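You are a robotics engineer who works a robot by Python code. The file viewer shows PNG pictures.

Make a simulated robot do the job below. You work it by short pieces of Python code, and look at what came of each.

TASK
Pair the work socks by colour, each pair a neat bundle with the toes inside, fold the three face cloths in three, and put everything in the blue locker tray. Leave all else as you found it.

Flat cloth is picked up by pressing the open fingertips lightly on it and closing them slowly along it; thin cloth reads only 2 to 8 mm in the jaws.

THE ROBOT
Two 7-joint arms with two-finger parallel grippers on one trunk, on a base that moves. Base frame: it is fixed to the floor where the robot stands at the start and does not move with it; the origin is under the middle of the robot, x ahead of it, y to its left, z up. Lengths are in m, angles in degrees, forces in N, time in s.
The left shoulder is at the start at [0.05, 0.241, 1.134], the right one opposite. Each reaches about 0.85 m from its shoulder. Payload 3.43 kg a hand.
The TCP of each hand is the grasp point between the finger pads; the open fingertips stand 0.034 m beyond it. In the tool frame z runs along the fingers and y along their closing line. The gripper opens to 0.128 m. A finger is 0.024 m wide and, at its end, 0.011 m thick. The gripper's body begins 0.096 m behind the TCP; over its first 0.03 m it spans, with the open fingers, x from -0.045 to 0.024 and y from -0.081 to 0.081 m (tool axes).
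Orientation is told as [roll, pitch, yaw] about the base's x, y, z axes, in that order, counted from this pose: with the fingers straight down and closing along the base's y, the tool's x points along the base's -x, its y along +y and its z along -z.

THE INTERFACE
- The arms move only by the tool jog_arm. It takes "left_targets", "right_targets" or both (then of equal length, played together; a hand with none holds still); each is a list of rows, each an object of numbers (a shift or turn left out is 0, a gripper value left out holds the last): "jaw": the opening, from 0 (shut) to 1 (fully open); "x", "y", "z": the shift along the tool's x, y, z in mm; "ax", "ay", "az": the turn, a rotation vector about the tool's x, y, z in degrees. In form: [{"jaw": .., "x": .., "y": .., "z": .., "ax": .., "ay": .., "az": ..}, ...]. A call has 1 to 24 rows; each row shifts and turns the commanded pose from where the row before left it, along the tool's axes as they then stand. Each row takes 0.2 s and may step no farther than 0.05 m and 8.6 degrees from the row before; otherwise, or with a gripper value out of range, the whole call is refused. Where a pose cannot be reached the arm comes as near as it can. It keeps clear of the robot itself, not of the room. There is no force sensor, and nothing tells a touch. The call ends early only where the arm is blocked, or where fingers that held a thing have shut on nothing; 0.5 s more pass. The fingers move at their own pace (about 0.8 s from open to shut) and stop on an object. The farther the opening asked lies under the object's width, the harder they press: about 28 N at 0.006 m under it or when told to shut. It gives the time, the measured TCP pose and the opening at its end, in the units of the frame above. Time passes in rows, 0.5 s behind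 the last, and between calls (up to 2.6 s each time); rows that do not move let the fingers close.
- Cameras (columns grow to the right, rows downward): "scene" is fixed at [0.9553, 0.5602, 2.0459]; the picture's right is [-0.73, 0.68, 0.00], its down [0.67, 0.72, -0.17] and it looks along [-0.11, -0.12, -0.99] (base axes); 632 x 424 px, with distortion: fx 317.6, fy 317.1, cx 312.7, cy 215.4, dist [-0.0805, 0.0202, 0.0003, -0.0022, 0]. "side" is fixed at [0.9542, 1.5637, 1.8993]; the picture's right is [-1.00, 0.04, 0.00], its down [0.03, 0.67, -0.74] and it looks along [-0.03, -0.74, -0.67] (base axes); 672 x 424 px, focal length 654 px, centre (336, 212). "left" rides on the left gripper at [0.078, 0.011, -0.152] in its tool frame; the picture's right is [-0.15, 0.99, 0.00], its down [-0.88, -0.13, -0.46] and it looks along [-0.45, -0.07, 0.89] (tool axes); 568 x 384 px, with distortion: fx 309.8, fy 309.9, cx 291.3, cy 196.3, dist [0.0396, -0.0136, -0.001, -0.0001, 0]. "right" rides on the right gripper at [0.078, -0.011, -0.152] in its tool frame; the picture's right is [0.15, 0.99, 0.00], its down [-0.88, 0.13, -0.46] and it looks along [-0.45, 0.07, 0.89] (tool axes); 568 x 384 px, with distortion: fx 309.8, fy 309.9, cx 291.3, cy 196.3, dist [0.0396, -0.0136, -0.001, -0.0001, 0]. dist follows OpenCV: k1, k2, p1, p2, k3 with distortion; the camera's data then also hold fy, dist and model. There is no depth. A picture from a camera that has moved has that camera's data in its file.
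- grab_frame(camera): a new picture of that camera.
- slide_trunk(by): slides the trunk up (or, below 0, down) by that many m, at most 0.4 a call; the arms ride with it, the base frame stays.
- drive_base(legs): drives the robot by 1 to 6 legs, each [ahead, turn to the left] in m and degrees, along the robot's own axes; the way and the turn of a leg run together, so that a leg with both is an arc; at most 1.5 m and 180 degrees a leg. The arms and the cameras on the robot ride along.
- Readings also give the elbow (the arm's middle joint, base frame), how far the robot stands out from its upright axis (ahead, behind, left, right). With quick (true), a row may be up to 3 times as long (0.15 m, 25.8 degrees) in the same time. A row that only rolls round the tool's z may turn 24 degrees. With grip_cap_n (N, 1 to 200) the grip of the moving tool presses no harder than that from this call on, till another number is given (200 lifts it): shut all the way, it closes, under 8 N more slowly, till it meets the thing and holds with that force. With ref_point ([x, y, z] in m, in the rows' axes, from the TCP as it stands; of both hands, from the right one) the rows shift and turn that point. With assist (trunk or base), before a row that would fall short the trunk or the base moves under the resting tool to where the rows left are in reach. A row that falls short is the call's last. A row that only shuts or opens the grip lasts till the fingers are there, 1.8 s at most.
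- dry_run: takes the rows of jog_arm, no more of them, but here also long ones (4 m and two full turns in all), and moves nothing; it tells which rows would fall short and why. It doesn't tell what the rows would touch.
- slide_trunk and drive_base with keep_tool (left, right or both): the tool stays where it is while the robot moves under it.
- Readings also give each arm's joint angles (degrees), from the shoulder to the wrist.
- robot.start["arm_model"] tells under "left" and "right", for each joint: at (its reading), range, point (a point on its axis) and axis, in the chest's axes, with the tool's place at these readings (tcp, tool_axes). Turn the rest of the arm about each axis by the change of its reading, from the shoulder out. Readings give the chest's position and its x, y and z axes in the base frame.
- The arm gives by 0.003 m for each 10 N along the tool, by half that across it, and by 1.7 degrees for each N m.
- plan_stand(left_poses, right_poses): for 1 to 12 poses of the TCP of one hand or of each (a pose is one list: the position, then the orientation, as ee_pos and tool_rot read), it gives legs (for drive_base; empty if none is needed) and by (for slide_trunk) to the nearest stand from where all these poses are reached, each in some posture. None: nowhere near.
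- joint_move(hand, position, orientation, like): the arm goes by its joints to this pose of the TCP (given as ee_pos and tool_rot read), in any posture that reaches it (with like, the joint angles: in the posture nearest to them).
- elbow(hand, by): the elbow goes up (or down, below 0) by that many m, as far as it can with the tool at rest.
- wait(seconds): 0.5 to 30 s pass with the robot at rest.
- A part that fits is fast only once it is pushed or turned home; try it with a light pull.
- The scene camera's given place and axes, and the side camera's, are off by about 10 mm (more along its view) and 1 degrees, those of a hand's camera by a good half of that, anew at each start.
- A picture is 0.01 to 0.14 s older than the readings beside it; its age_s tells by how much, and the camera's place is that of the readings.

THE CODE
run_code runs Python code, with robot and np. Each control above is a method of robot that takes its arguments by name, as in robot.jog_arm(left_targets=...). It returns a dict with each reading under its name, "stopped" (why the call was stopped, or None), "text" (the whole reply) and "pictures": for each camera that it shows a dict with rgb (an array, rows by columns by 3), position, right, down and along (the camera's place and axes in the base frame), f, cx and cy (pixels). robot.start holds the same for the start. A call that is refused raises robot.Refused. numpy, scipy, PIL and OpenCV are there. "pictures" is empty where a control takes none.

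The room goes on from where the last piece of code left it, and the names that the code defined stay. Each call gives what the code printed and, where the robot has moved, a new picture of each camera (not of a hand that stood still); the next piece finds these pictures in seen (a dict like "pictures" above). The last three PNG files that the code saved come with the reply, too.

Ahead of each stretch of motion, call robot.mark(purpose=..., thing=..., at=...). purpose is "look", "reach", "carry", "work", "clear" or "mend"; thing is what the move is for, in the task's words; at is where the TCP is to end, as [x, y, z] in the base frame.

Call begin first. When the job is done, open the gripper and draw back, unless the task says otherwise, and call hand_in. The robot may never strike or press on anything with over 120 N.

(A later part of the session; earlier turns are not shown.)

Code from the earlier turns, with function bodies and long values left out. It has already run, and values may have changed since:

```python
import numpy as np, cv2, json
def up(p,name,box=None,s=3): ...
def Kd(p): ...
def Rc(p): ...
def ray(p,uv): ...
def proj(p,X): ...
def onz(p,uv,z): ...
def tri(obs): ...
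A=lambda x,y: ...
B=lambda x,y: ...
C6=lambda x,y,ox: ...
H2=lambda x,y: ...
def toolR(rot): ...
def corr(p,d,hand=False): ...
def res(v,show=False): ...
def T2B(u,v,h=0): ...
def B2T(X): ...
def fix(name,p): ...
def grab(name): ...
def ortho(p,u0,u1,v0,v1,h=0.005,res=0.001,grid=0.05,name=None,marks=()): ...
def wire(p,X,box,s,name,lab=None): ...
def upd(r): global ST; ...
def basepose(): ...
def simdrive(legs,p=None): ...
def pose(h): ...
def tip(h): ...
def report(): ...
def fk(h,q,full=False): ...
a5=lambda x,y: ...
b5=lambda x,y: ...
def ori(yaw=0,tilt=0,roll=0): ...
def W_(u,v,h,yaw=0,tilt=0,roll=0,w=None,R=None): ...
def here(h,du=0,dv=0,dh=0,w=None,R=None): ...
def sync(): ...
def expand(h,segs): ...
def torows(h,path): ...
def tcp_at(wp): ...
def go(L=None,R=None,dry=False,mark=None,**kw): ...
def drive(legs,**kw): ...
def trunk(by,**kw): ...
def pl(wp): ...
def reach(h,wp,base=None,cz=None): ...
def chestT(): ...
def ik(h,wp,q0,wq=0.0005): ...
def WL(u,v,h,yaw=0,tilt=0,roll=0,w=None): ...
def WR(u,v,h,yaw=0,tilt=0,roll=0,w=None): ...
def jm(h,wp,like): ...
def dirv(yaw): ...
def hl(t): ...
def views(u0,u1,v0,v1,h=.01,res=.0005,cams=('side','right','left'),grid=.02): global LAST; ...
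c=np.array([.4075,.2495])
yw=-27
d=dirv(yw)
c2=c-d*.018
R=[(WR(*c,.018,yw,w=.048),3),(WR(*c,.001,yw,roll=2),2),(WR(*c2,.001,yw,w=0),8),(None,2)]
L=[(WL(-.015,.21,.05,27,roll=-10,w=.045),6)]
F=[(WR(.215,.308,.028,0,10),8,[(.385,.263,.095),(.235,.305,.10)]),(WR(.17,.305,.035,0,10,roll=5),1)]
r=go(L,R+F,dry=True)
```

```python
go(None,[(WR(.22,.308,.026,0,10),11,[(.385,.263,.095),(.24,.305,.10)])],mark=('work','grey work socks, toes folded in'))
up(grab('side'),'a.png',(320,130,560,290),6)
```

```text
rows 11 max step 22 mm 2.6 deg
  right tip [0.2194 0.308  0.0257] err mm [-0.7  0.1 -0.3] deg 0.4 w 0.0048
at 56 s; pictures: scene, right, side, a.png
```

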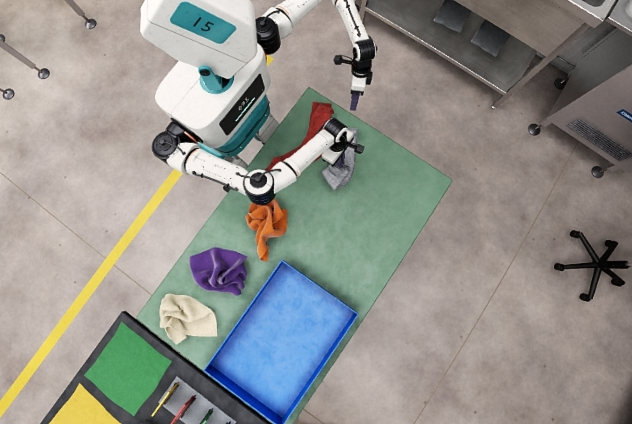

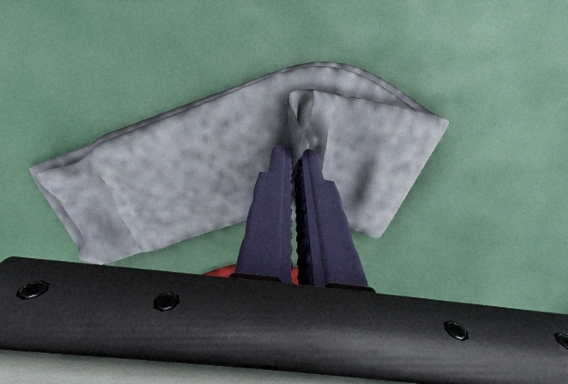

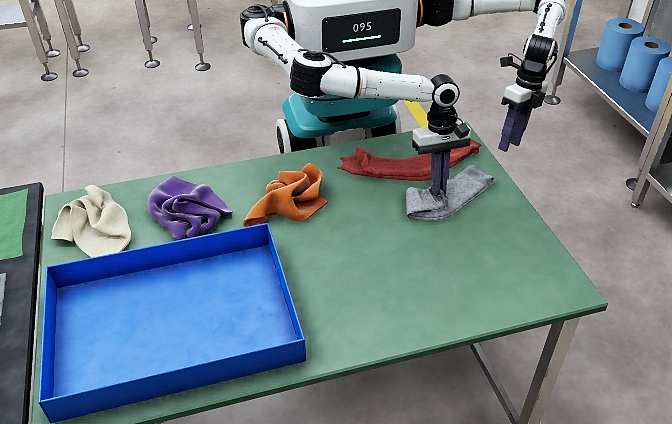

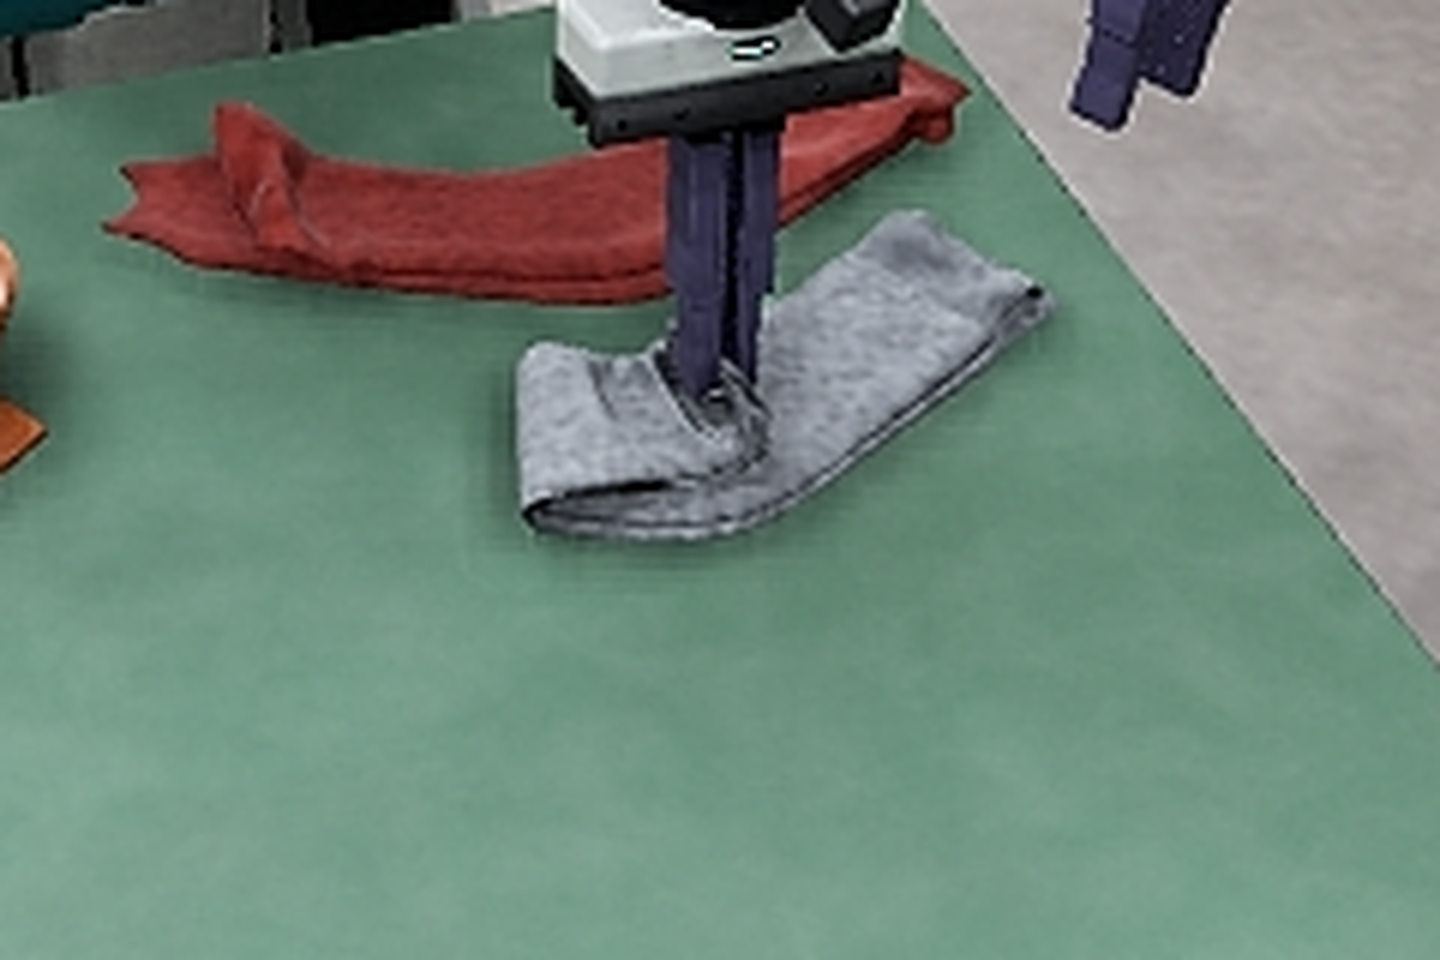

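```python
R=[(WR(.219,.314,.02,0,10),1),(WR(.197,.314,.02,0,10,w=.04),5),(None,1),(WR(.20,.312,.075,0,10),2),(WR(.40,.20,.09,-10,0,w=.055),7)]
L=[(None,10),(WL(.066,.243,.045,28,roll=-2,w=.046),6)]
go(L,R,mark=('clear','grey work socks'))
views(-.02,.48,.03,.42,res=.0004,cams=('side','left'))
```

```text
rows 16 max step 32 mm 2.0 deg
  left tip [0.065  0.2427 0.0441] err mm [-1.  -0.2 -0.9] deg 0.3 w 0.0448
  right tip [0.3988 0.1991 0.09  ] err mm [-1.2 -0.9  0. ] deg 0.2 w 0.0547
at 59 s; pictures: scene, right, left, side, a.png, b.png
```

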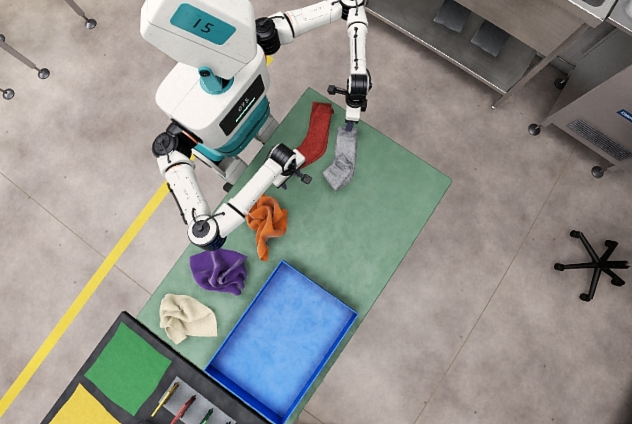

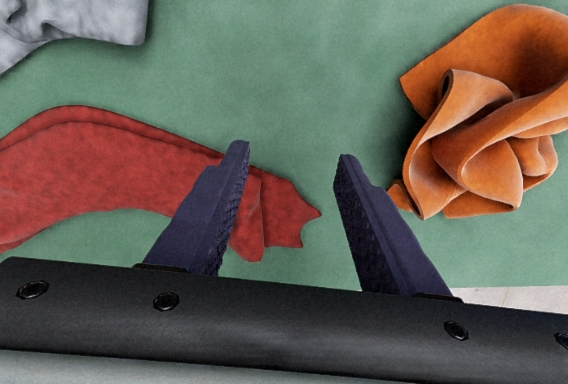

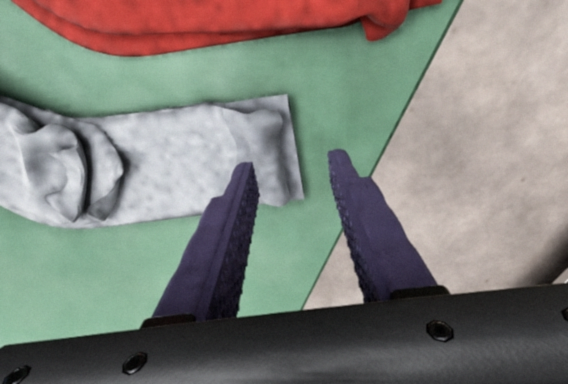

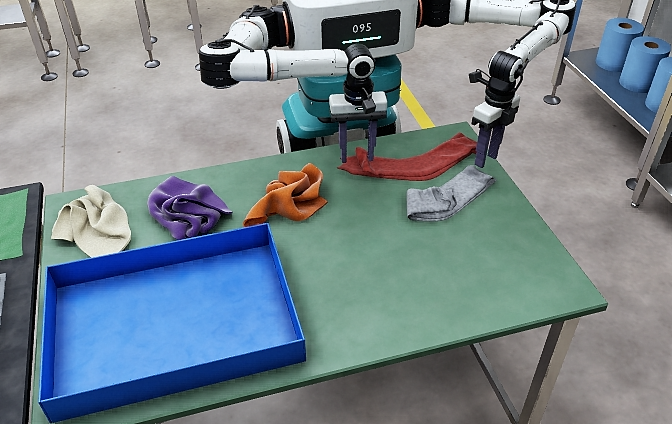

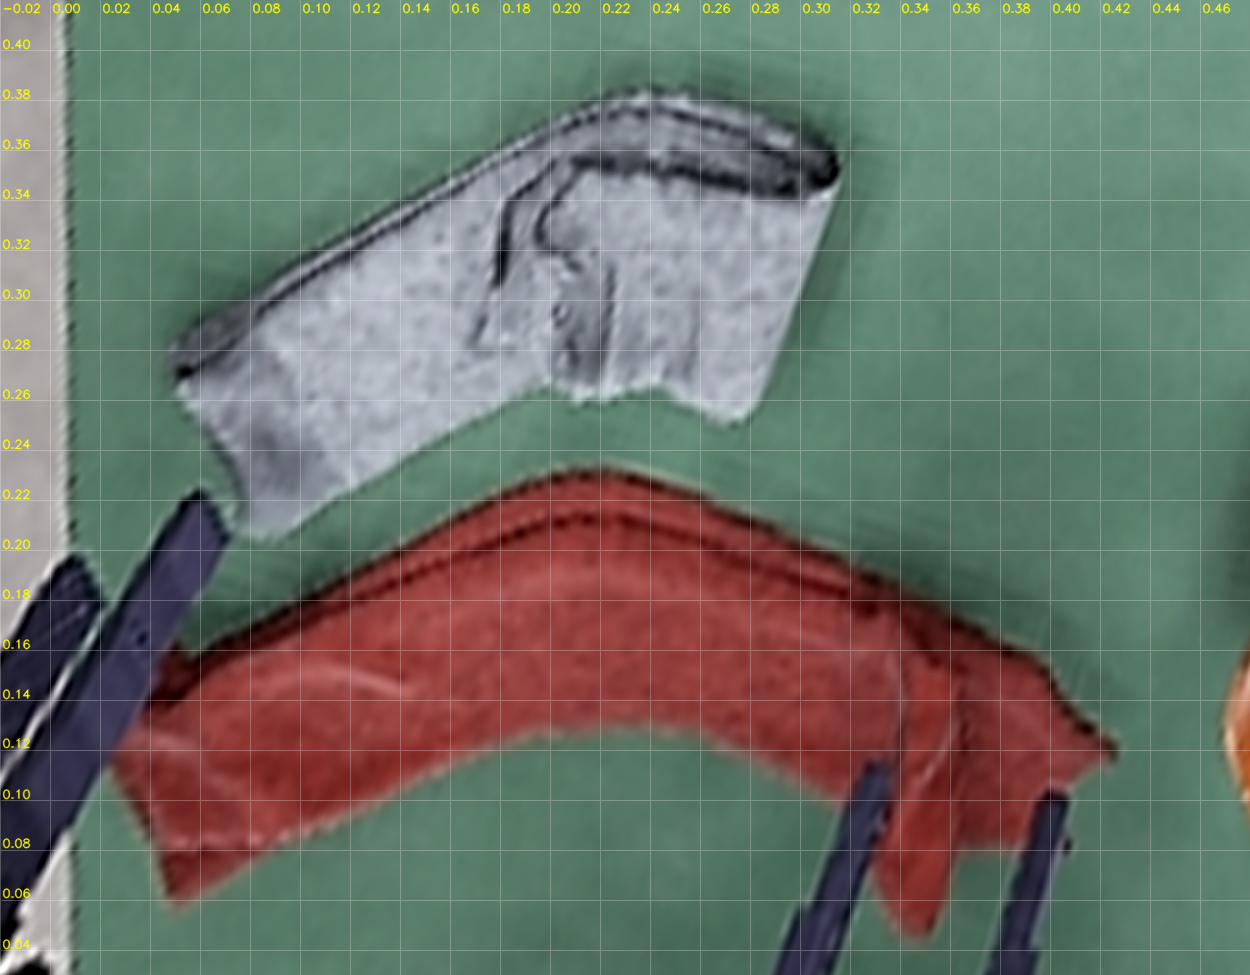

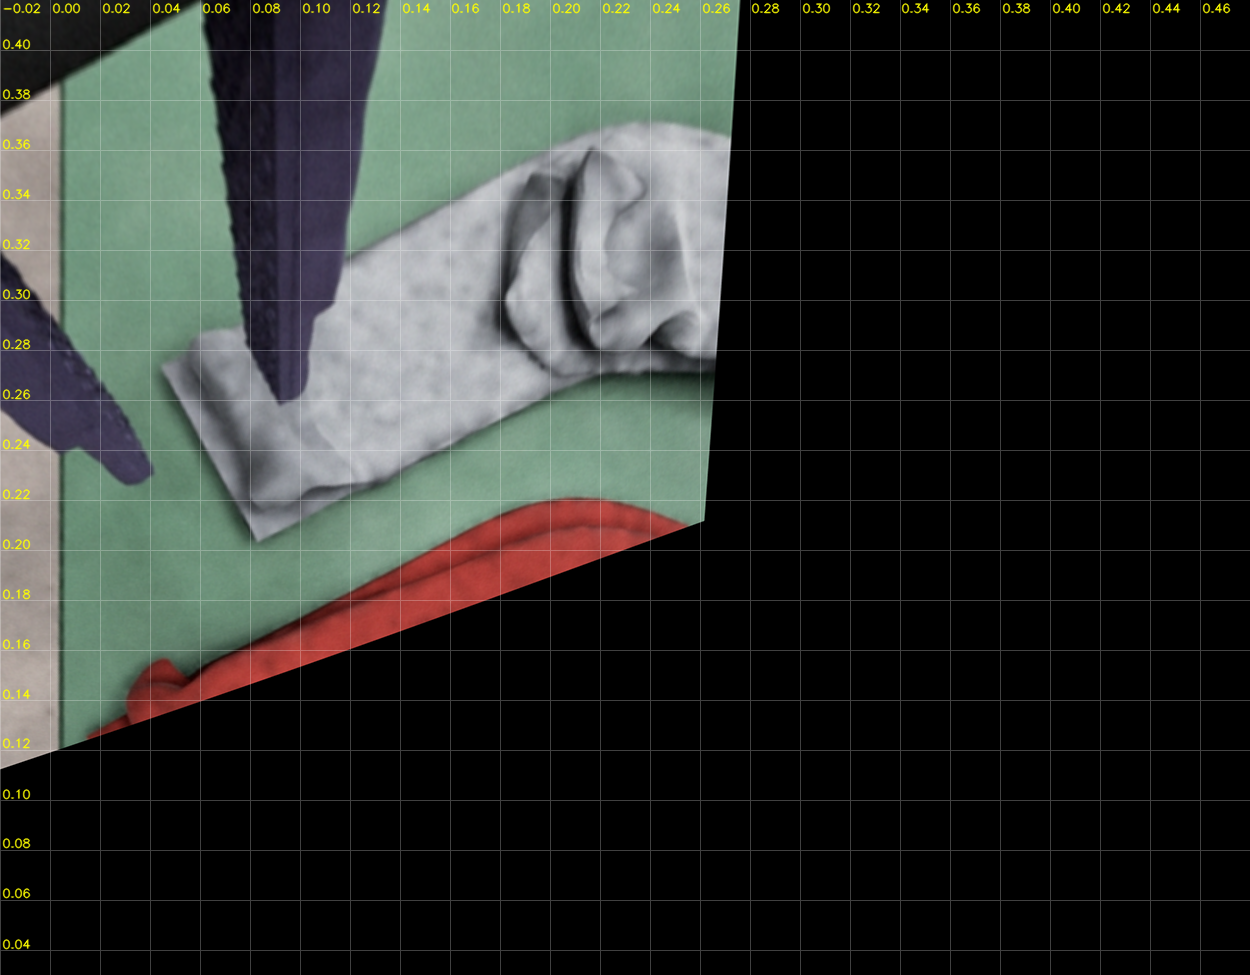

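```python
c=np.array([.080,.247]); yw=28; d=dirv(yw); c2=c+d*.015
L=[(WL(*c,.02,yw,roll=-4,w=.04),3),(WL(*c,.001,yw,roll=-4),2),(WL(*c2,.001,yw,roll=-2,w=0),7),(None,2)]
R=[(WR(.48,.12,.10,-10,0),6)]
F=[(WL(.256,.318,.04,0,0,roll=22),10,[(.10,.262,.10),(.225,.315,.11)])]
r=go(L+F,R,dry=True)
if 'every row' in r['text']:
    go(L,R,mark=('reach','grey work socks, cuffs'))
    up(grab('side'),'a.png',(320,130,560,290),6)
```

```text
rows 24 max step 25 mm 3.7 deg
every row is in reach
rows 14 max step 19 mm 0.7 deg
  left tip [0.092  0.2541 0.0035] err mm [-1.2 -0.   2.5] deg 0.4 w 0.0061
  right tip [0.4785 0.1186 0.1007] err mm [-1.6 -1.5  0.7] deg 0.2 w 0.0547
at 63 s; pictures: scene, right, left, side, a.png
```

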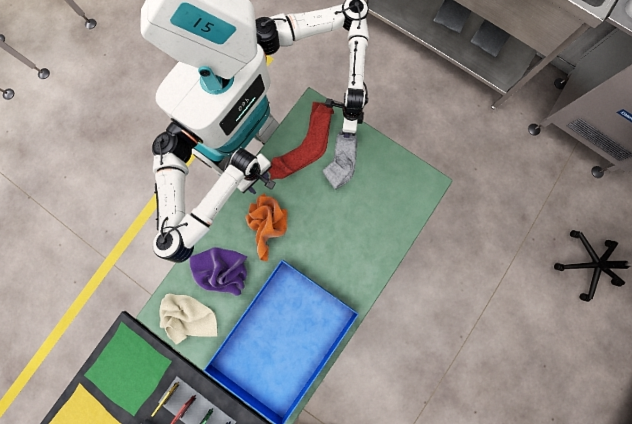

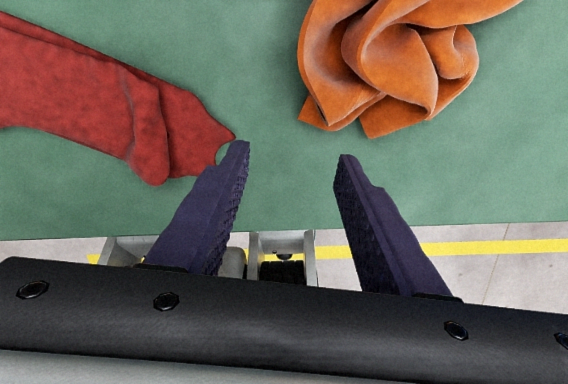

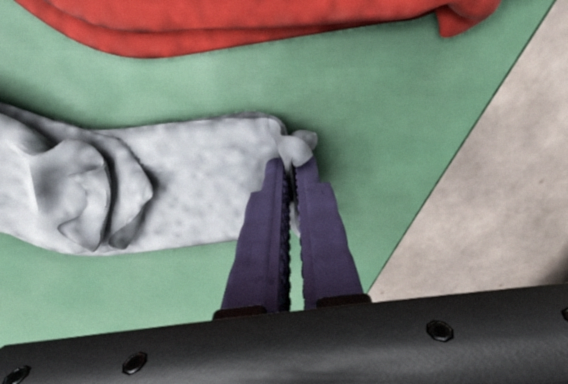

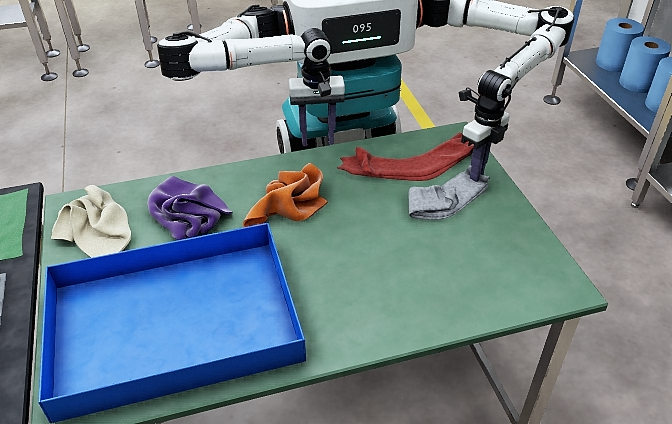

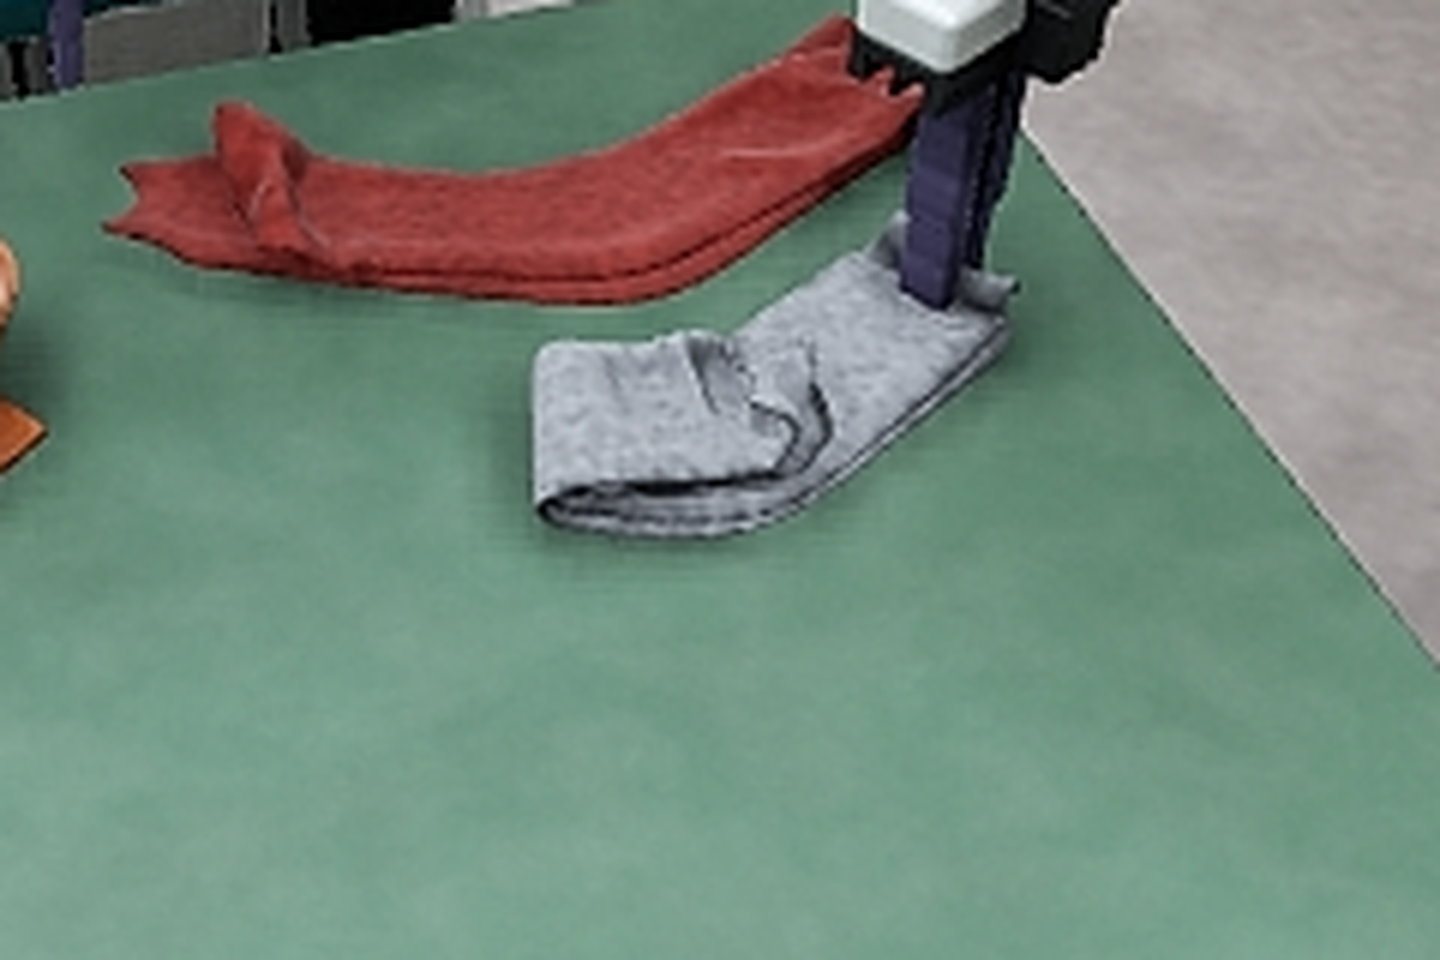

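```python
go([(WL(.252,.316,.04,0,0,roll=22),11,[(.10,.262,.10),(.22,.313,.11)])],None,mark=('work','grey work socks, cuffs over the toes'))
up(grab('side'),'a.png',(320,130,560,290),6)
```

```text
rows 11 max step 22 mm 3.3 deg
  left tip [0.2511 0.3157 0.0392] err mm [-0.9 -0.4 -0.8] deg 0.3 w 0.0048
at 65 s; pictures: scene, left, side, a.png
```

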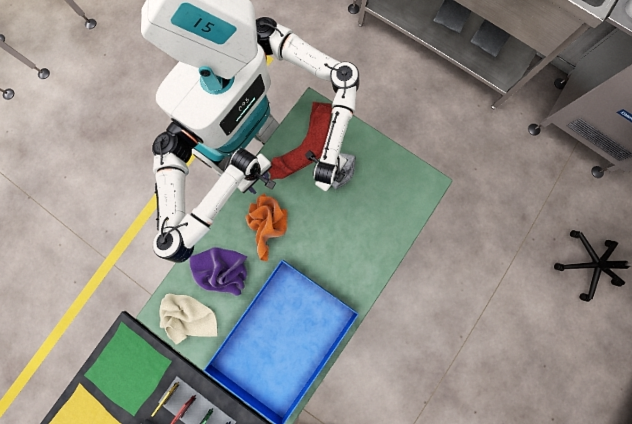

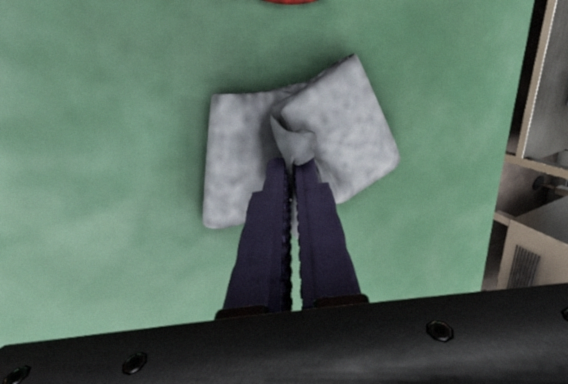

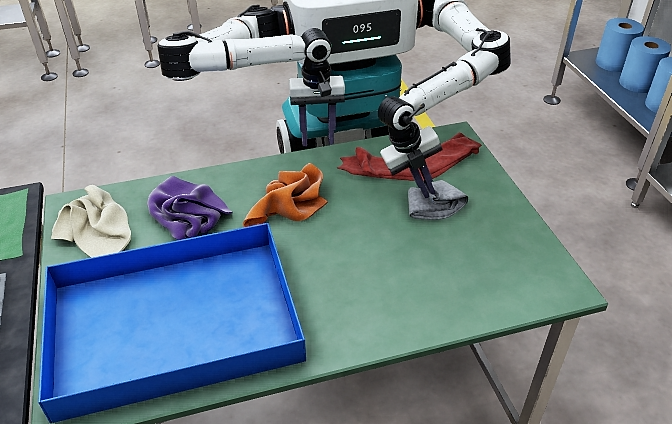

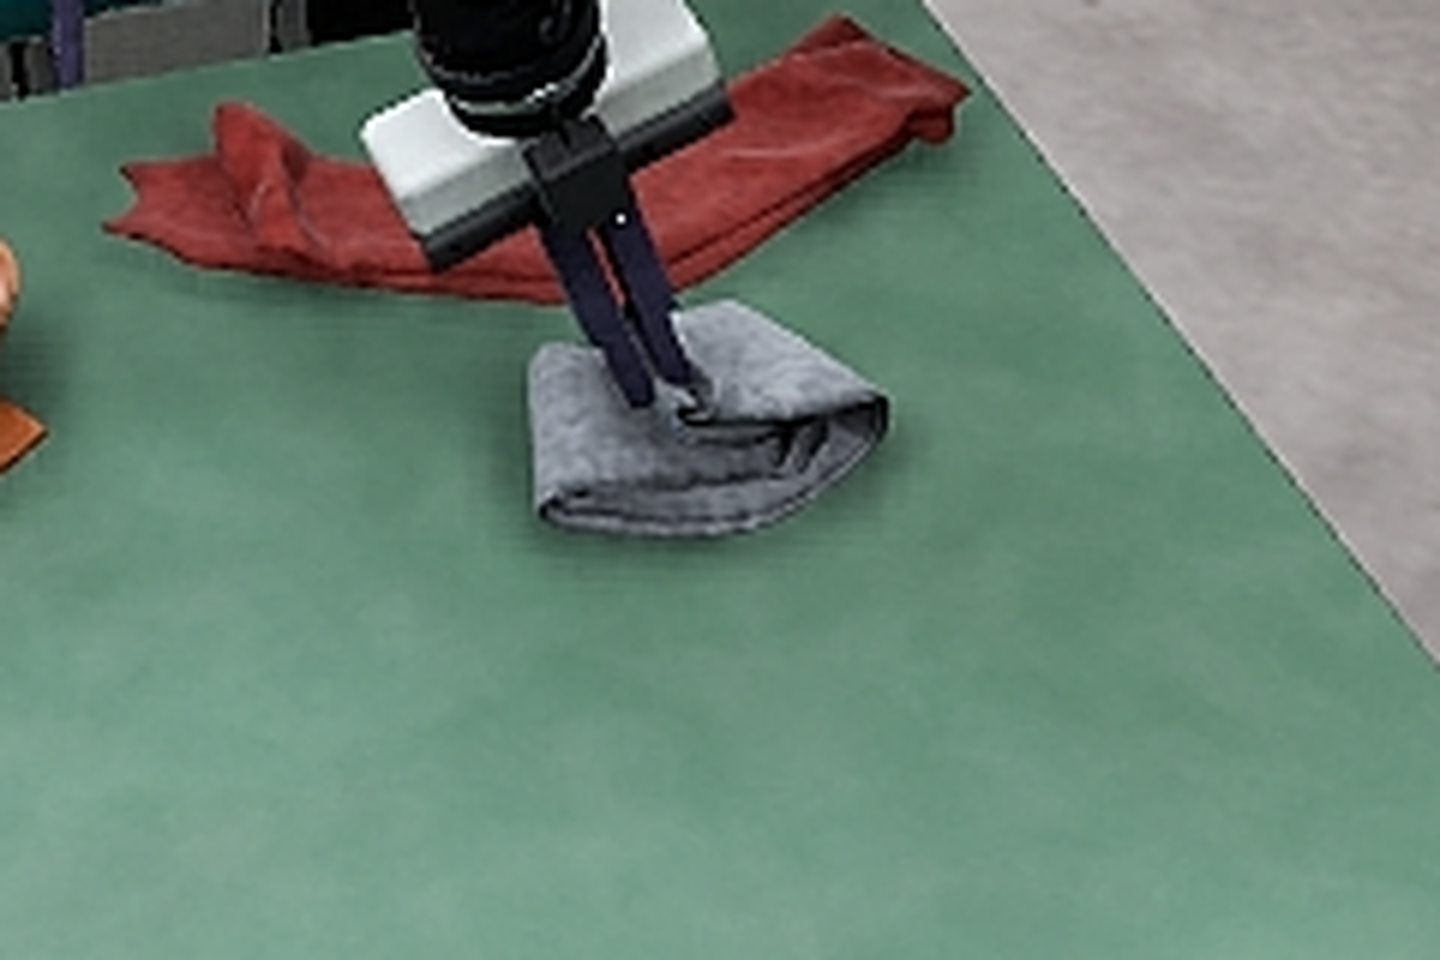

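```python
L=[(WL(.272,.317,.033,0,0,roll=22),3),(WL(.286,.317,.031,0,0,roll=22,w=.03),4),(None,1),(WL(.318,.317,.032,0,0,roll=22),4),(WL(.30,.31,.09,0,0,roll=10),3),(WL(.12,.19,.09,15,0,roll=0,w=.042),7)]
go(L,None,mark=('work','grey work socks, cuffs smoothed'))
up(grab('side'),'a.png',(320,130,560,290),6)
```

```text
rows 22 max step 32 mm 4.0 deg
  left tip [0.1188 0.1898 0.0887] err mm [-1.1 -0.3 -1.3] deg 0.4 w 0.0419
at 70 s; pictures: scene, left, side, a.png
```

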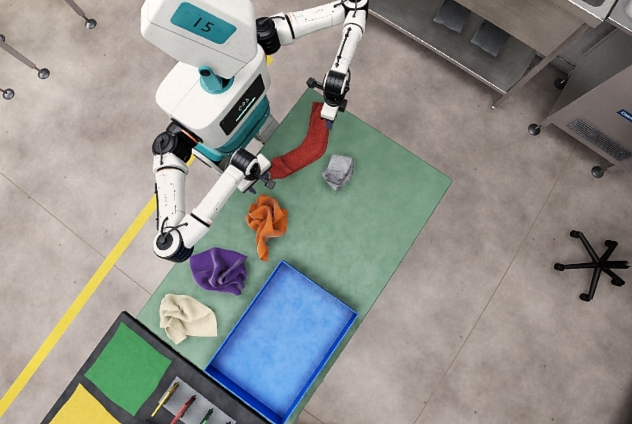

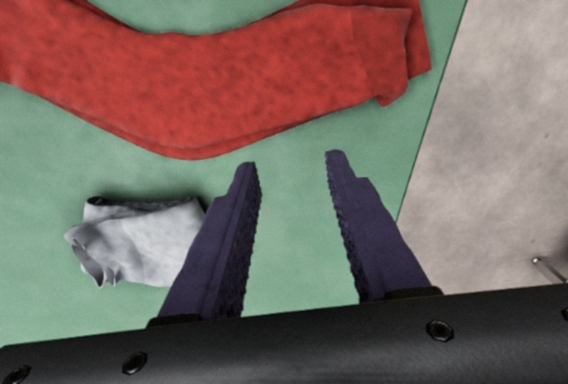

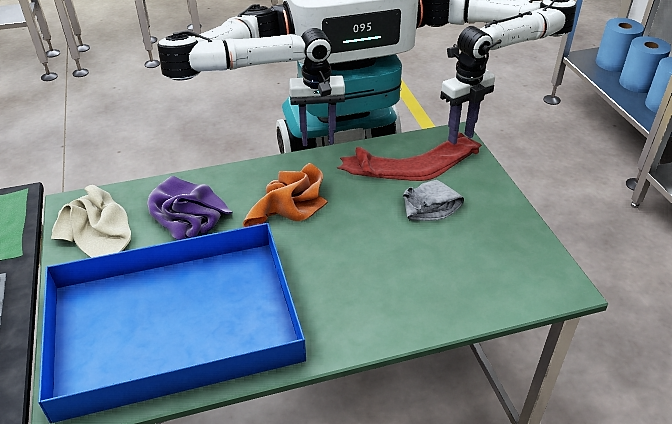

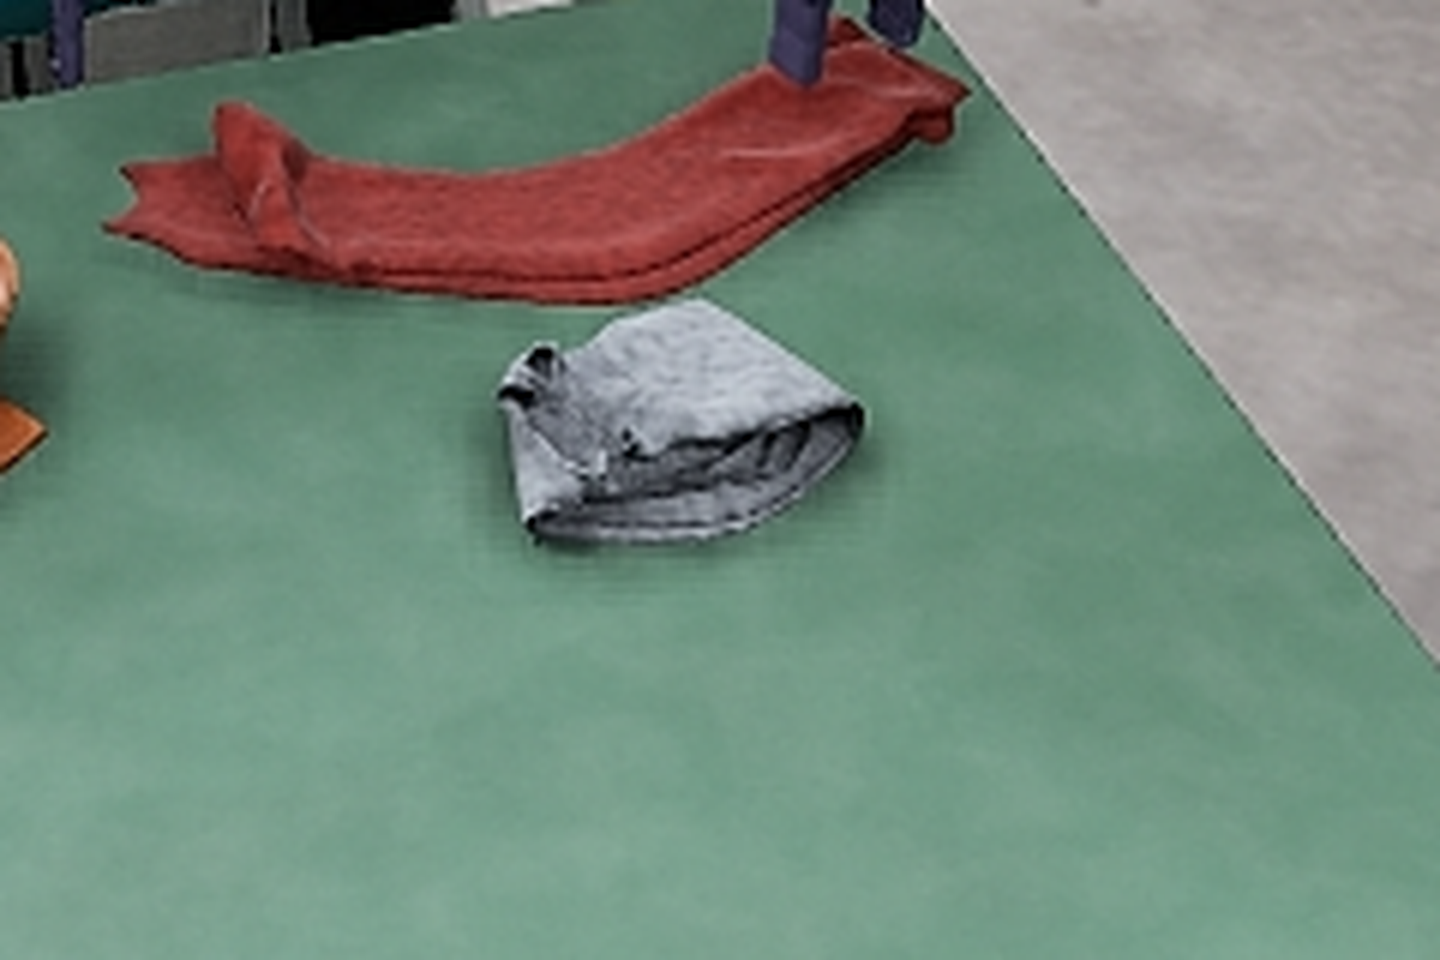

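```python
def pinch(Wf,c,still,w0,n,h,yaw,tilt=0,roll=0,roll1=None):
    "close slowly; still=+1/-1: the finger on that side (along dirv(yaw)) stays put, 0: both move. The hand lags the jaw by a row."
    d=dirv(yaw)*still*(w0-.008)/2; roll1=roll if roll1 is None else roll1; out=[]
    for i in range(1,n+2):
        f=(i-1)/n; out.append((Wf(*(np.array(c)+d*f),h,yaw,tilt,roll+(roll1-roll)*f,w=max(0,w0*(1-i/n))),1))
    return out+[(None,1)]
c=np.array([.367,.118]); yw=-18
R=[(WR(*c,.04,yw,w=.068),5,[(.40,.12,.10)]),(WR(*c,.0015,yw),3)]+pinch(WR,c,-1,.068,9,.0015,yw)
L=[(WL(-.035,.07,.05,22,roll=-10,w=.042),8,[(.02,.12,.09)])]
F=[(WR(.203,.165,.028,3,0,roll=3),4,[(.335,.13,.085),(.22,.162,.09)]),(WR(.18,.165,.03,3,0,roll=3),1)]
r=go(L,R+F,dry=True)
if 'every row' in r['text']:
    go(L,R,mark=('reach','red work socks, toes'))
    up(grab('side'),'a.png',(320,110,560,270),6)
```

```text
rows 24 max step 48 mm 5.3 deg
every row is in reach
rows 19 max step 27 mm 1.6 deg
  left tip [-0.0364  0.0695  0.049 ] err mm [-1.1 -0.6 -1. ] deg 0.4 w 0.0419
  right tip [0.3381 0.1261 0.0042] err mm [-0.4 -1.2  2.7] deg 0.4 w 0.0083
at 75 s; pictures: scene, right, left, side, a.png
```

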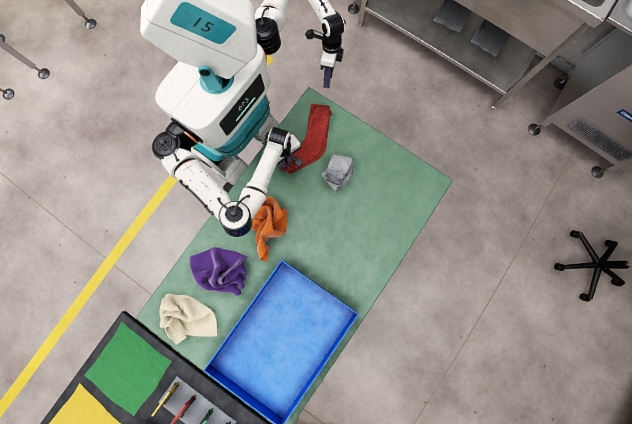

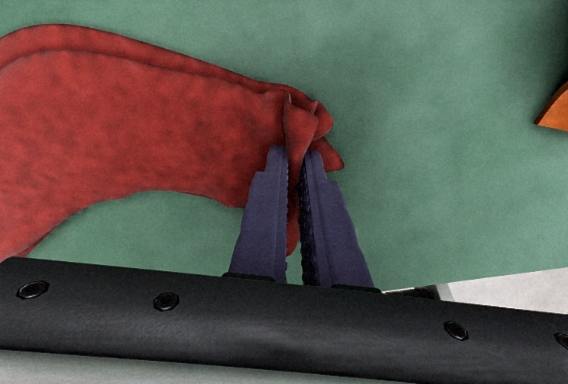

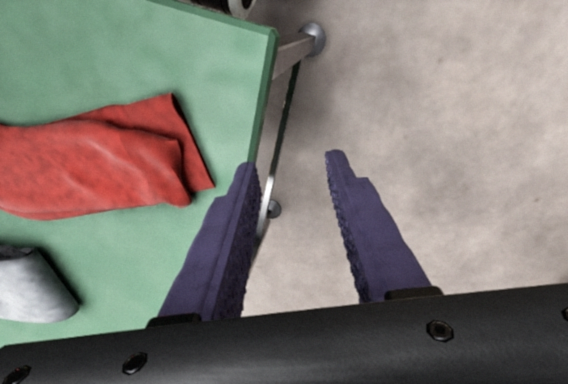

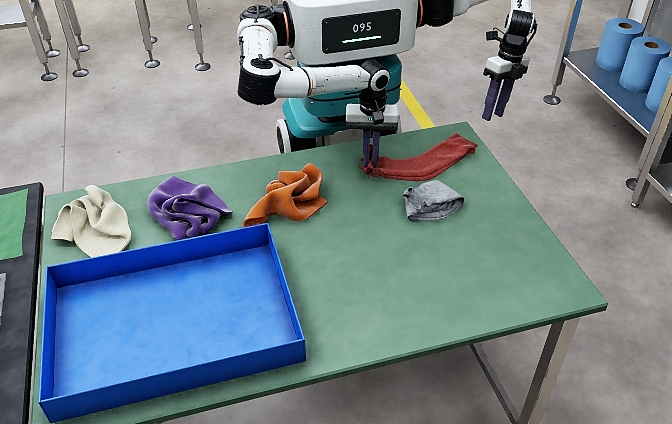

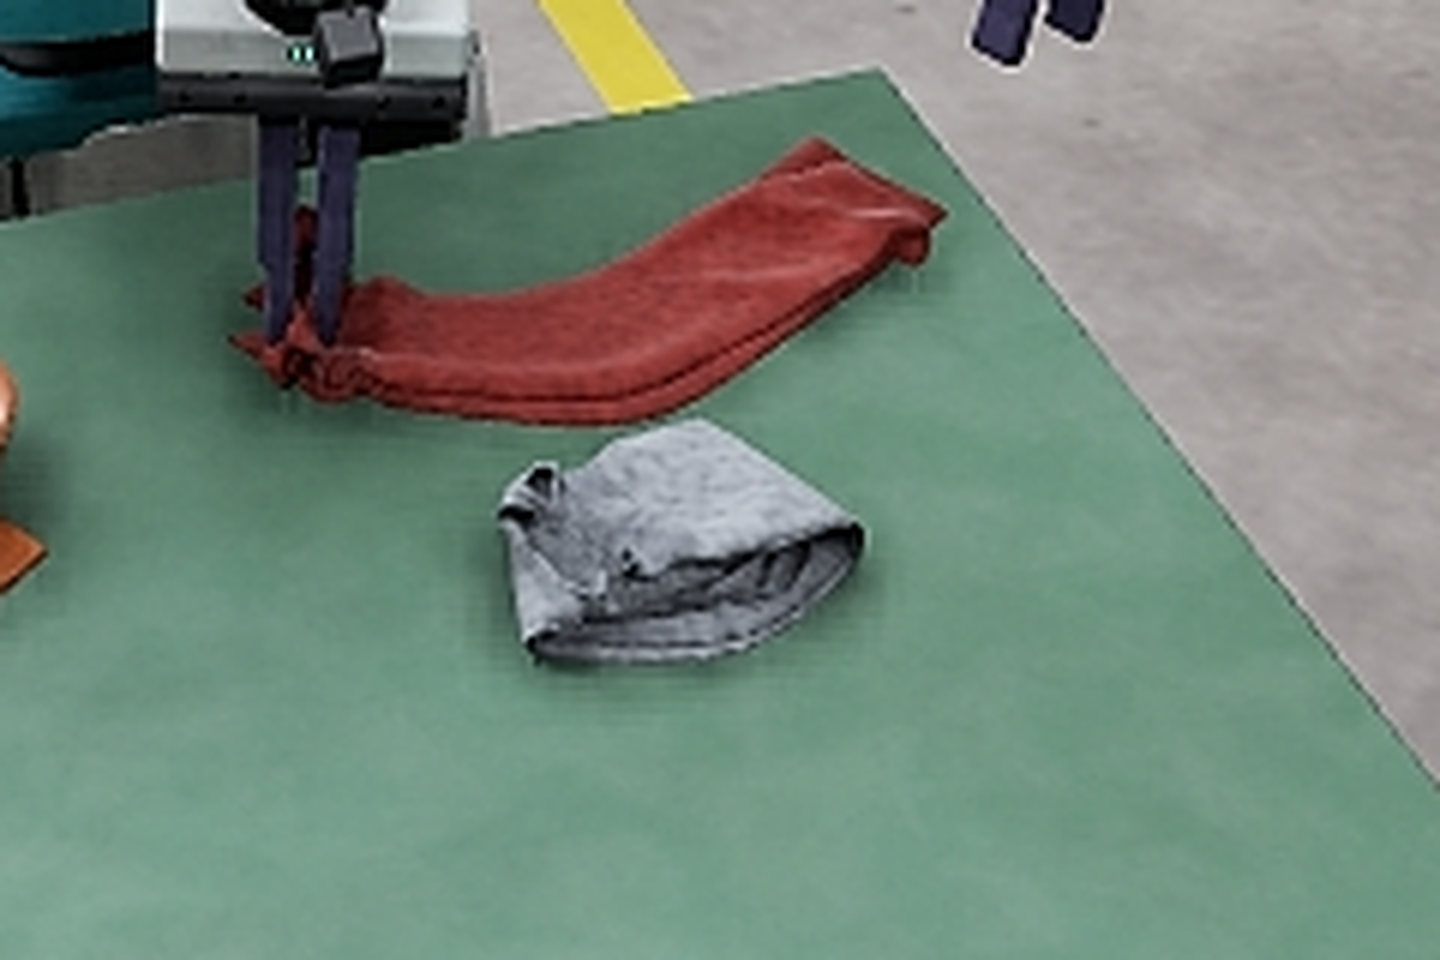

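```python
go(None,[(WR(.212,.168,.028,3,0,roll=3),10,[(.335,.13,.08),(.228,.164,.085)])],mark=('work','red work socks, toes folded in'))
up(grab('side'),'a.png',(320,110,560,270),6)
```

```text
rows 10 max step 18 mm 2.1 deg
  right tip [0.211  0.1669 0.028 ] err mm [-1. -1.  0.] deg 0.2 w 0.008
at 77 s; pictures: scene, right, side, a.png
```

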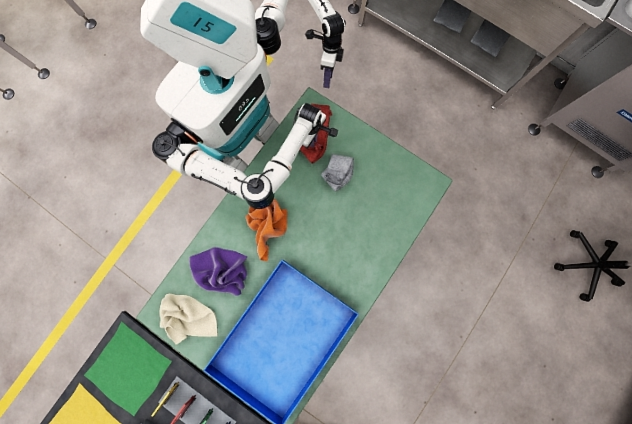

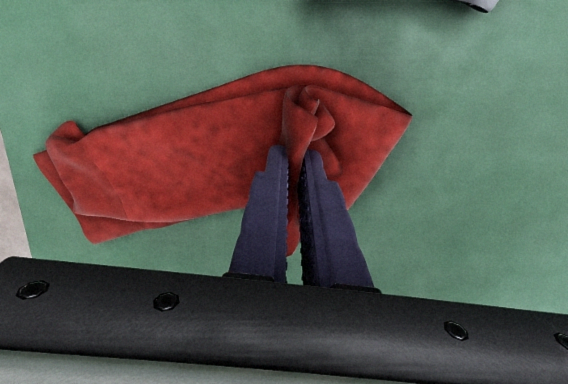

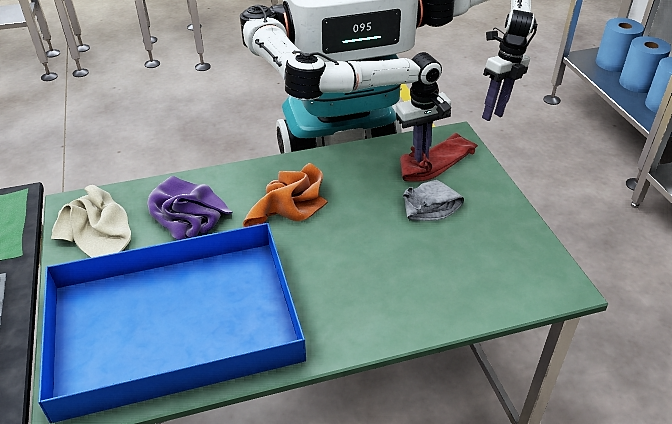

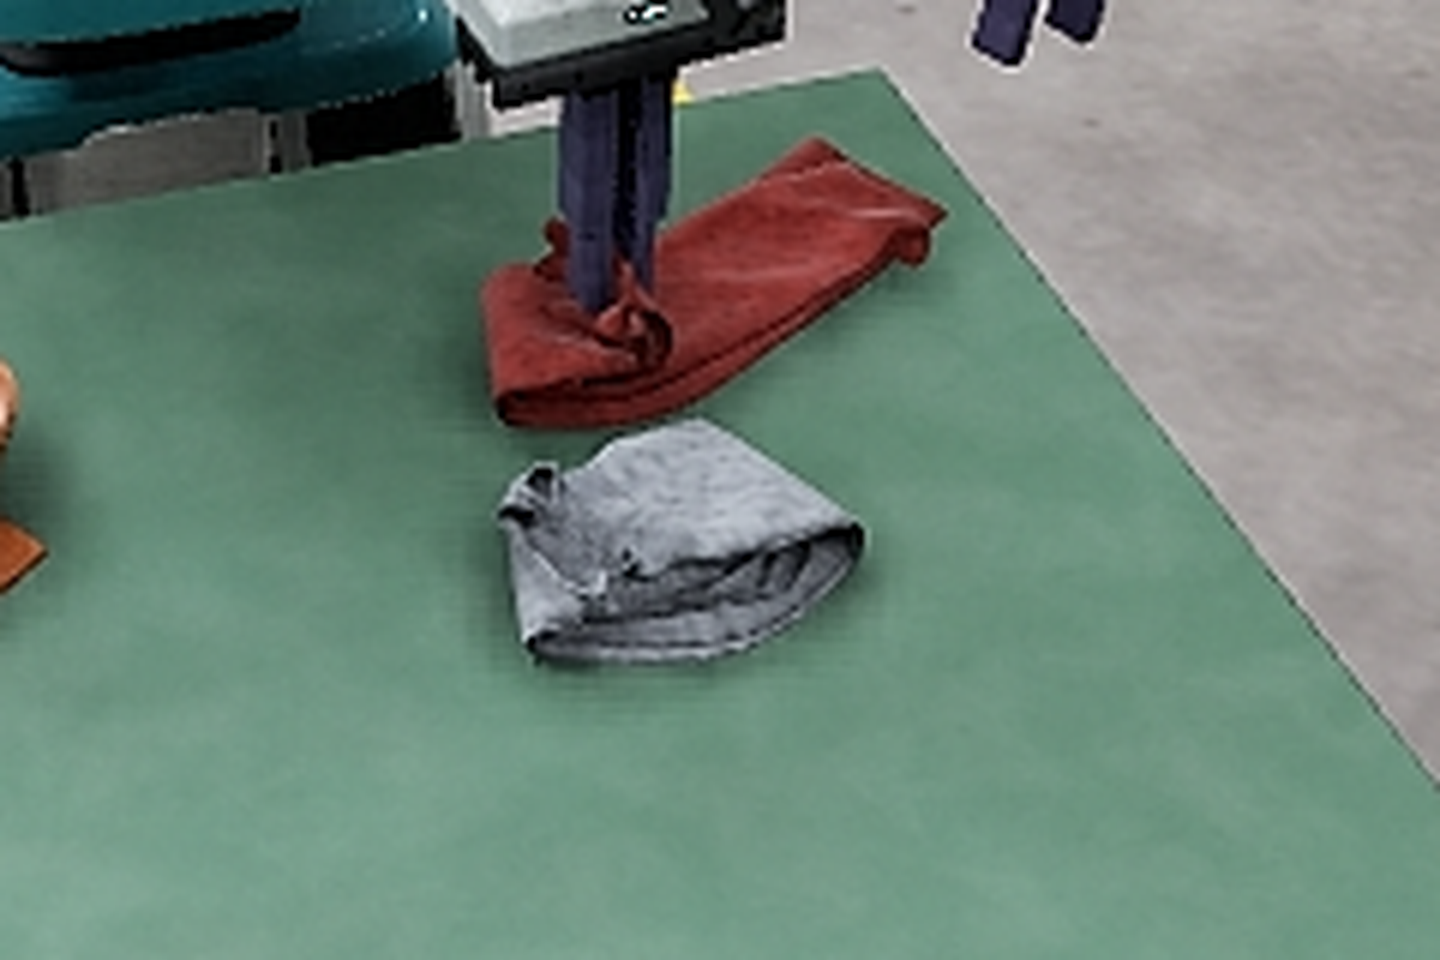

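```python
R=[(WR(.208,.173,.023,3,0,roll=3),1),(WR(.19,.173,.023,3,0,roll=3,w=.04),4),(None,1),(WR(.182,.173,.026,3,0,roll=5),1),(WR(.19,.175,.085,3,0,roll=3),2),(WR(.47,.30,.11,40,0,w=.10),9)]
L=[(None,12),(WL(.056,.10,.045,22,roll=-4,w=.048),6)]
r=go(L,R,dry=True)
if 'every row' in r['text']:
    go(L,R,mark=('clear','red work socks'))
    views(-.02,.48,.03,.42,res=.0004,cams=('side','left'))
```

```text
rows 18 max step 34 mm 4.1 deg
left hand would fall short: row 13, 14, 15, 16, 17, 18 (row 13: joint 4 at its end (1 is at the shoulder); short by 0.009 m and 1.0 degrees; the last pose is in reach with the trunk moved by -0.1 m; with assist the robot looks for a place from which the rows are in reach)
at 77 s; pictures: scene, side
```

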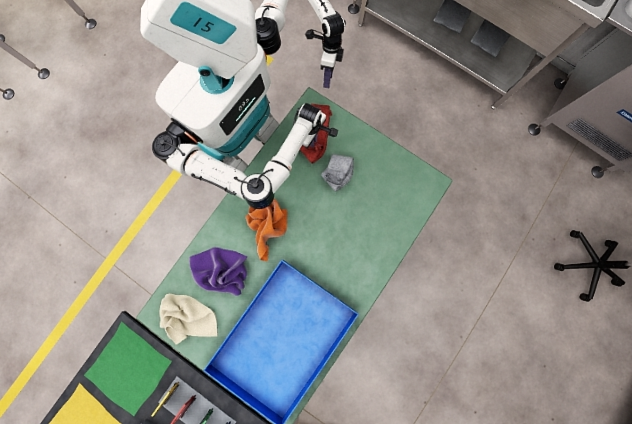

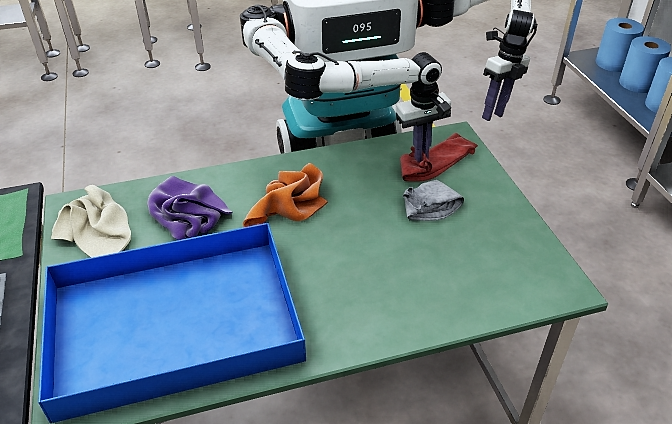

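```python
L=[(None,10),(WL(-.01,.09,.05,22,-9,roll=-8),3),(WL(.056,.10,.045,22,-9,roll=-4,w=.048),5)]
r=go(L+[(WL(.06,.10,.003,22,-9,roll=-4),2),(WL(.08,.11,.003,22,-9,roll=-2),1),(WL(.24,.17,.04,0,0,roll=22),3,[(.08,.115,.11),(.21,.165,.12)])],R,dry=True)
if 'every row' in r['text']:
    go(L,R,mark=('clear','red work socks'))
    views(-.02,.48,.03,.42,res=.0004,cams=('side','left'))
```

```text
rows 24 max step 84 mm 11.6 deg
every row is in reach
rows 18 max step 34 mm 4.1 deg
  left tip [0.0546 0.0992 0.0435] err mm [-1.4 -1.  -1.5] deg 0.4 w 0.0486
  right tip [0.4697 0.2982 0.1098] err mm [-0.3 -1.6 -0.2] deg 0.3 w 0.0998
at 82 s; pictures: scene, right, left, side, a.png, b.png
```

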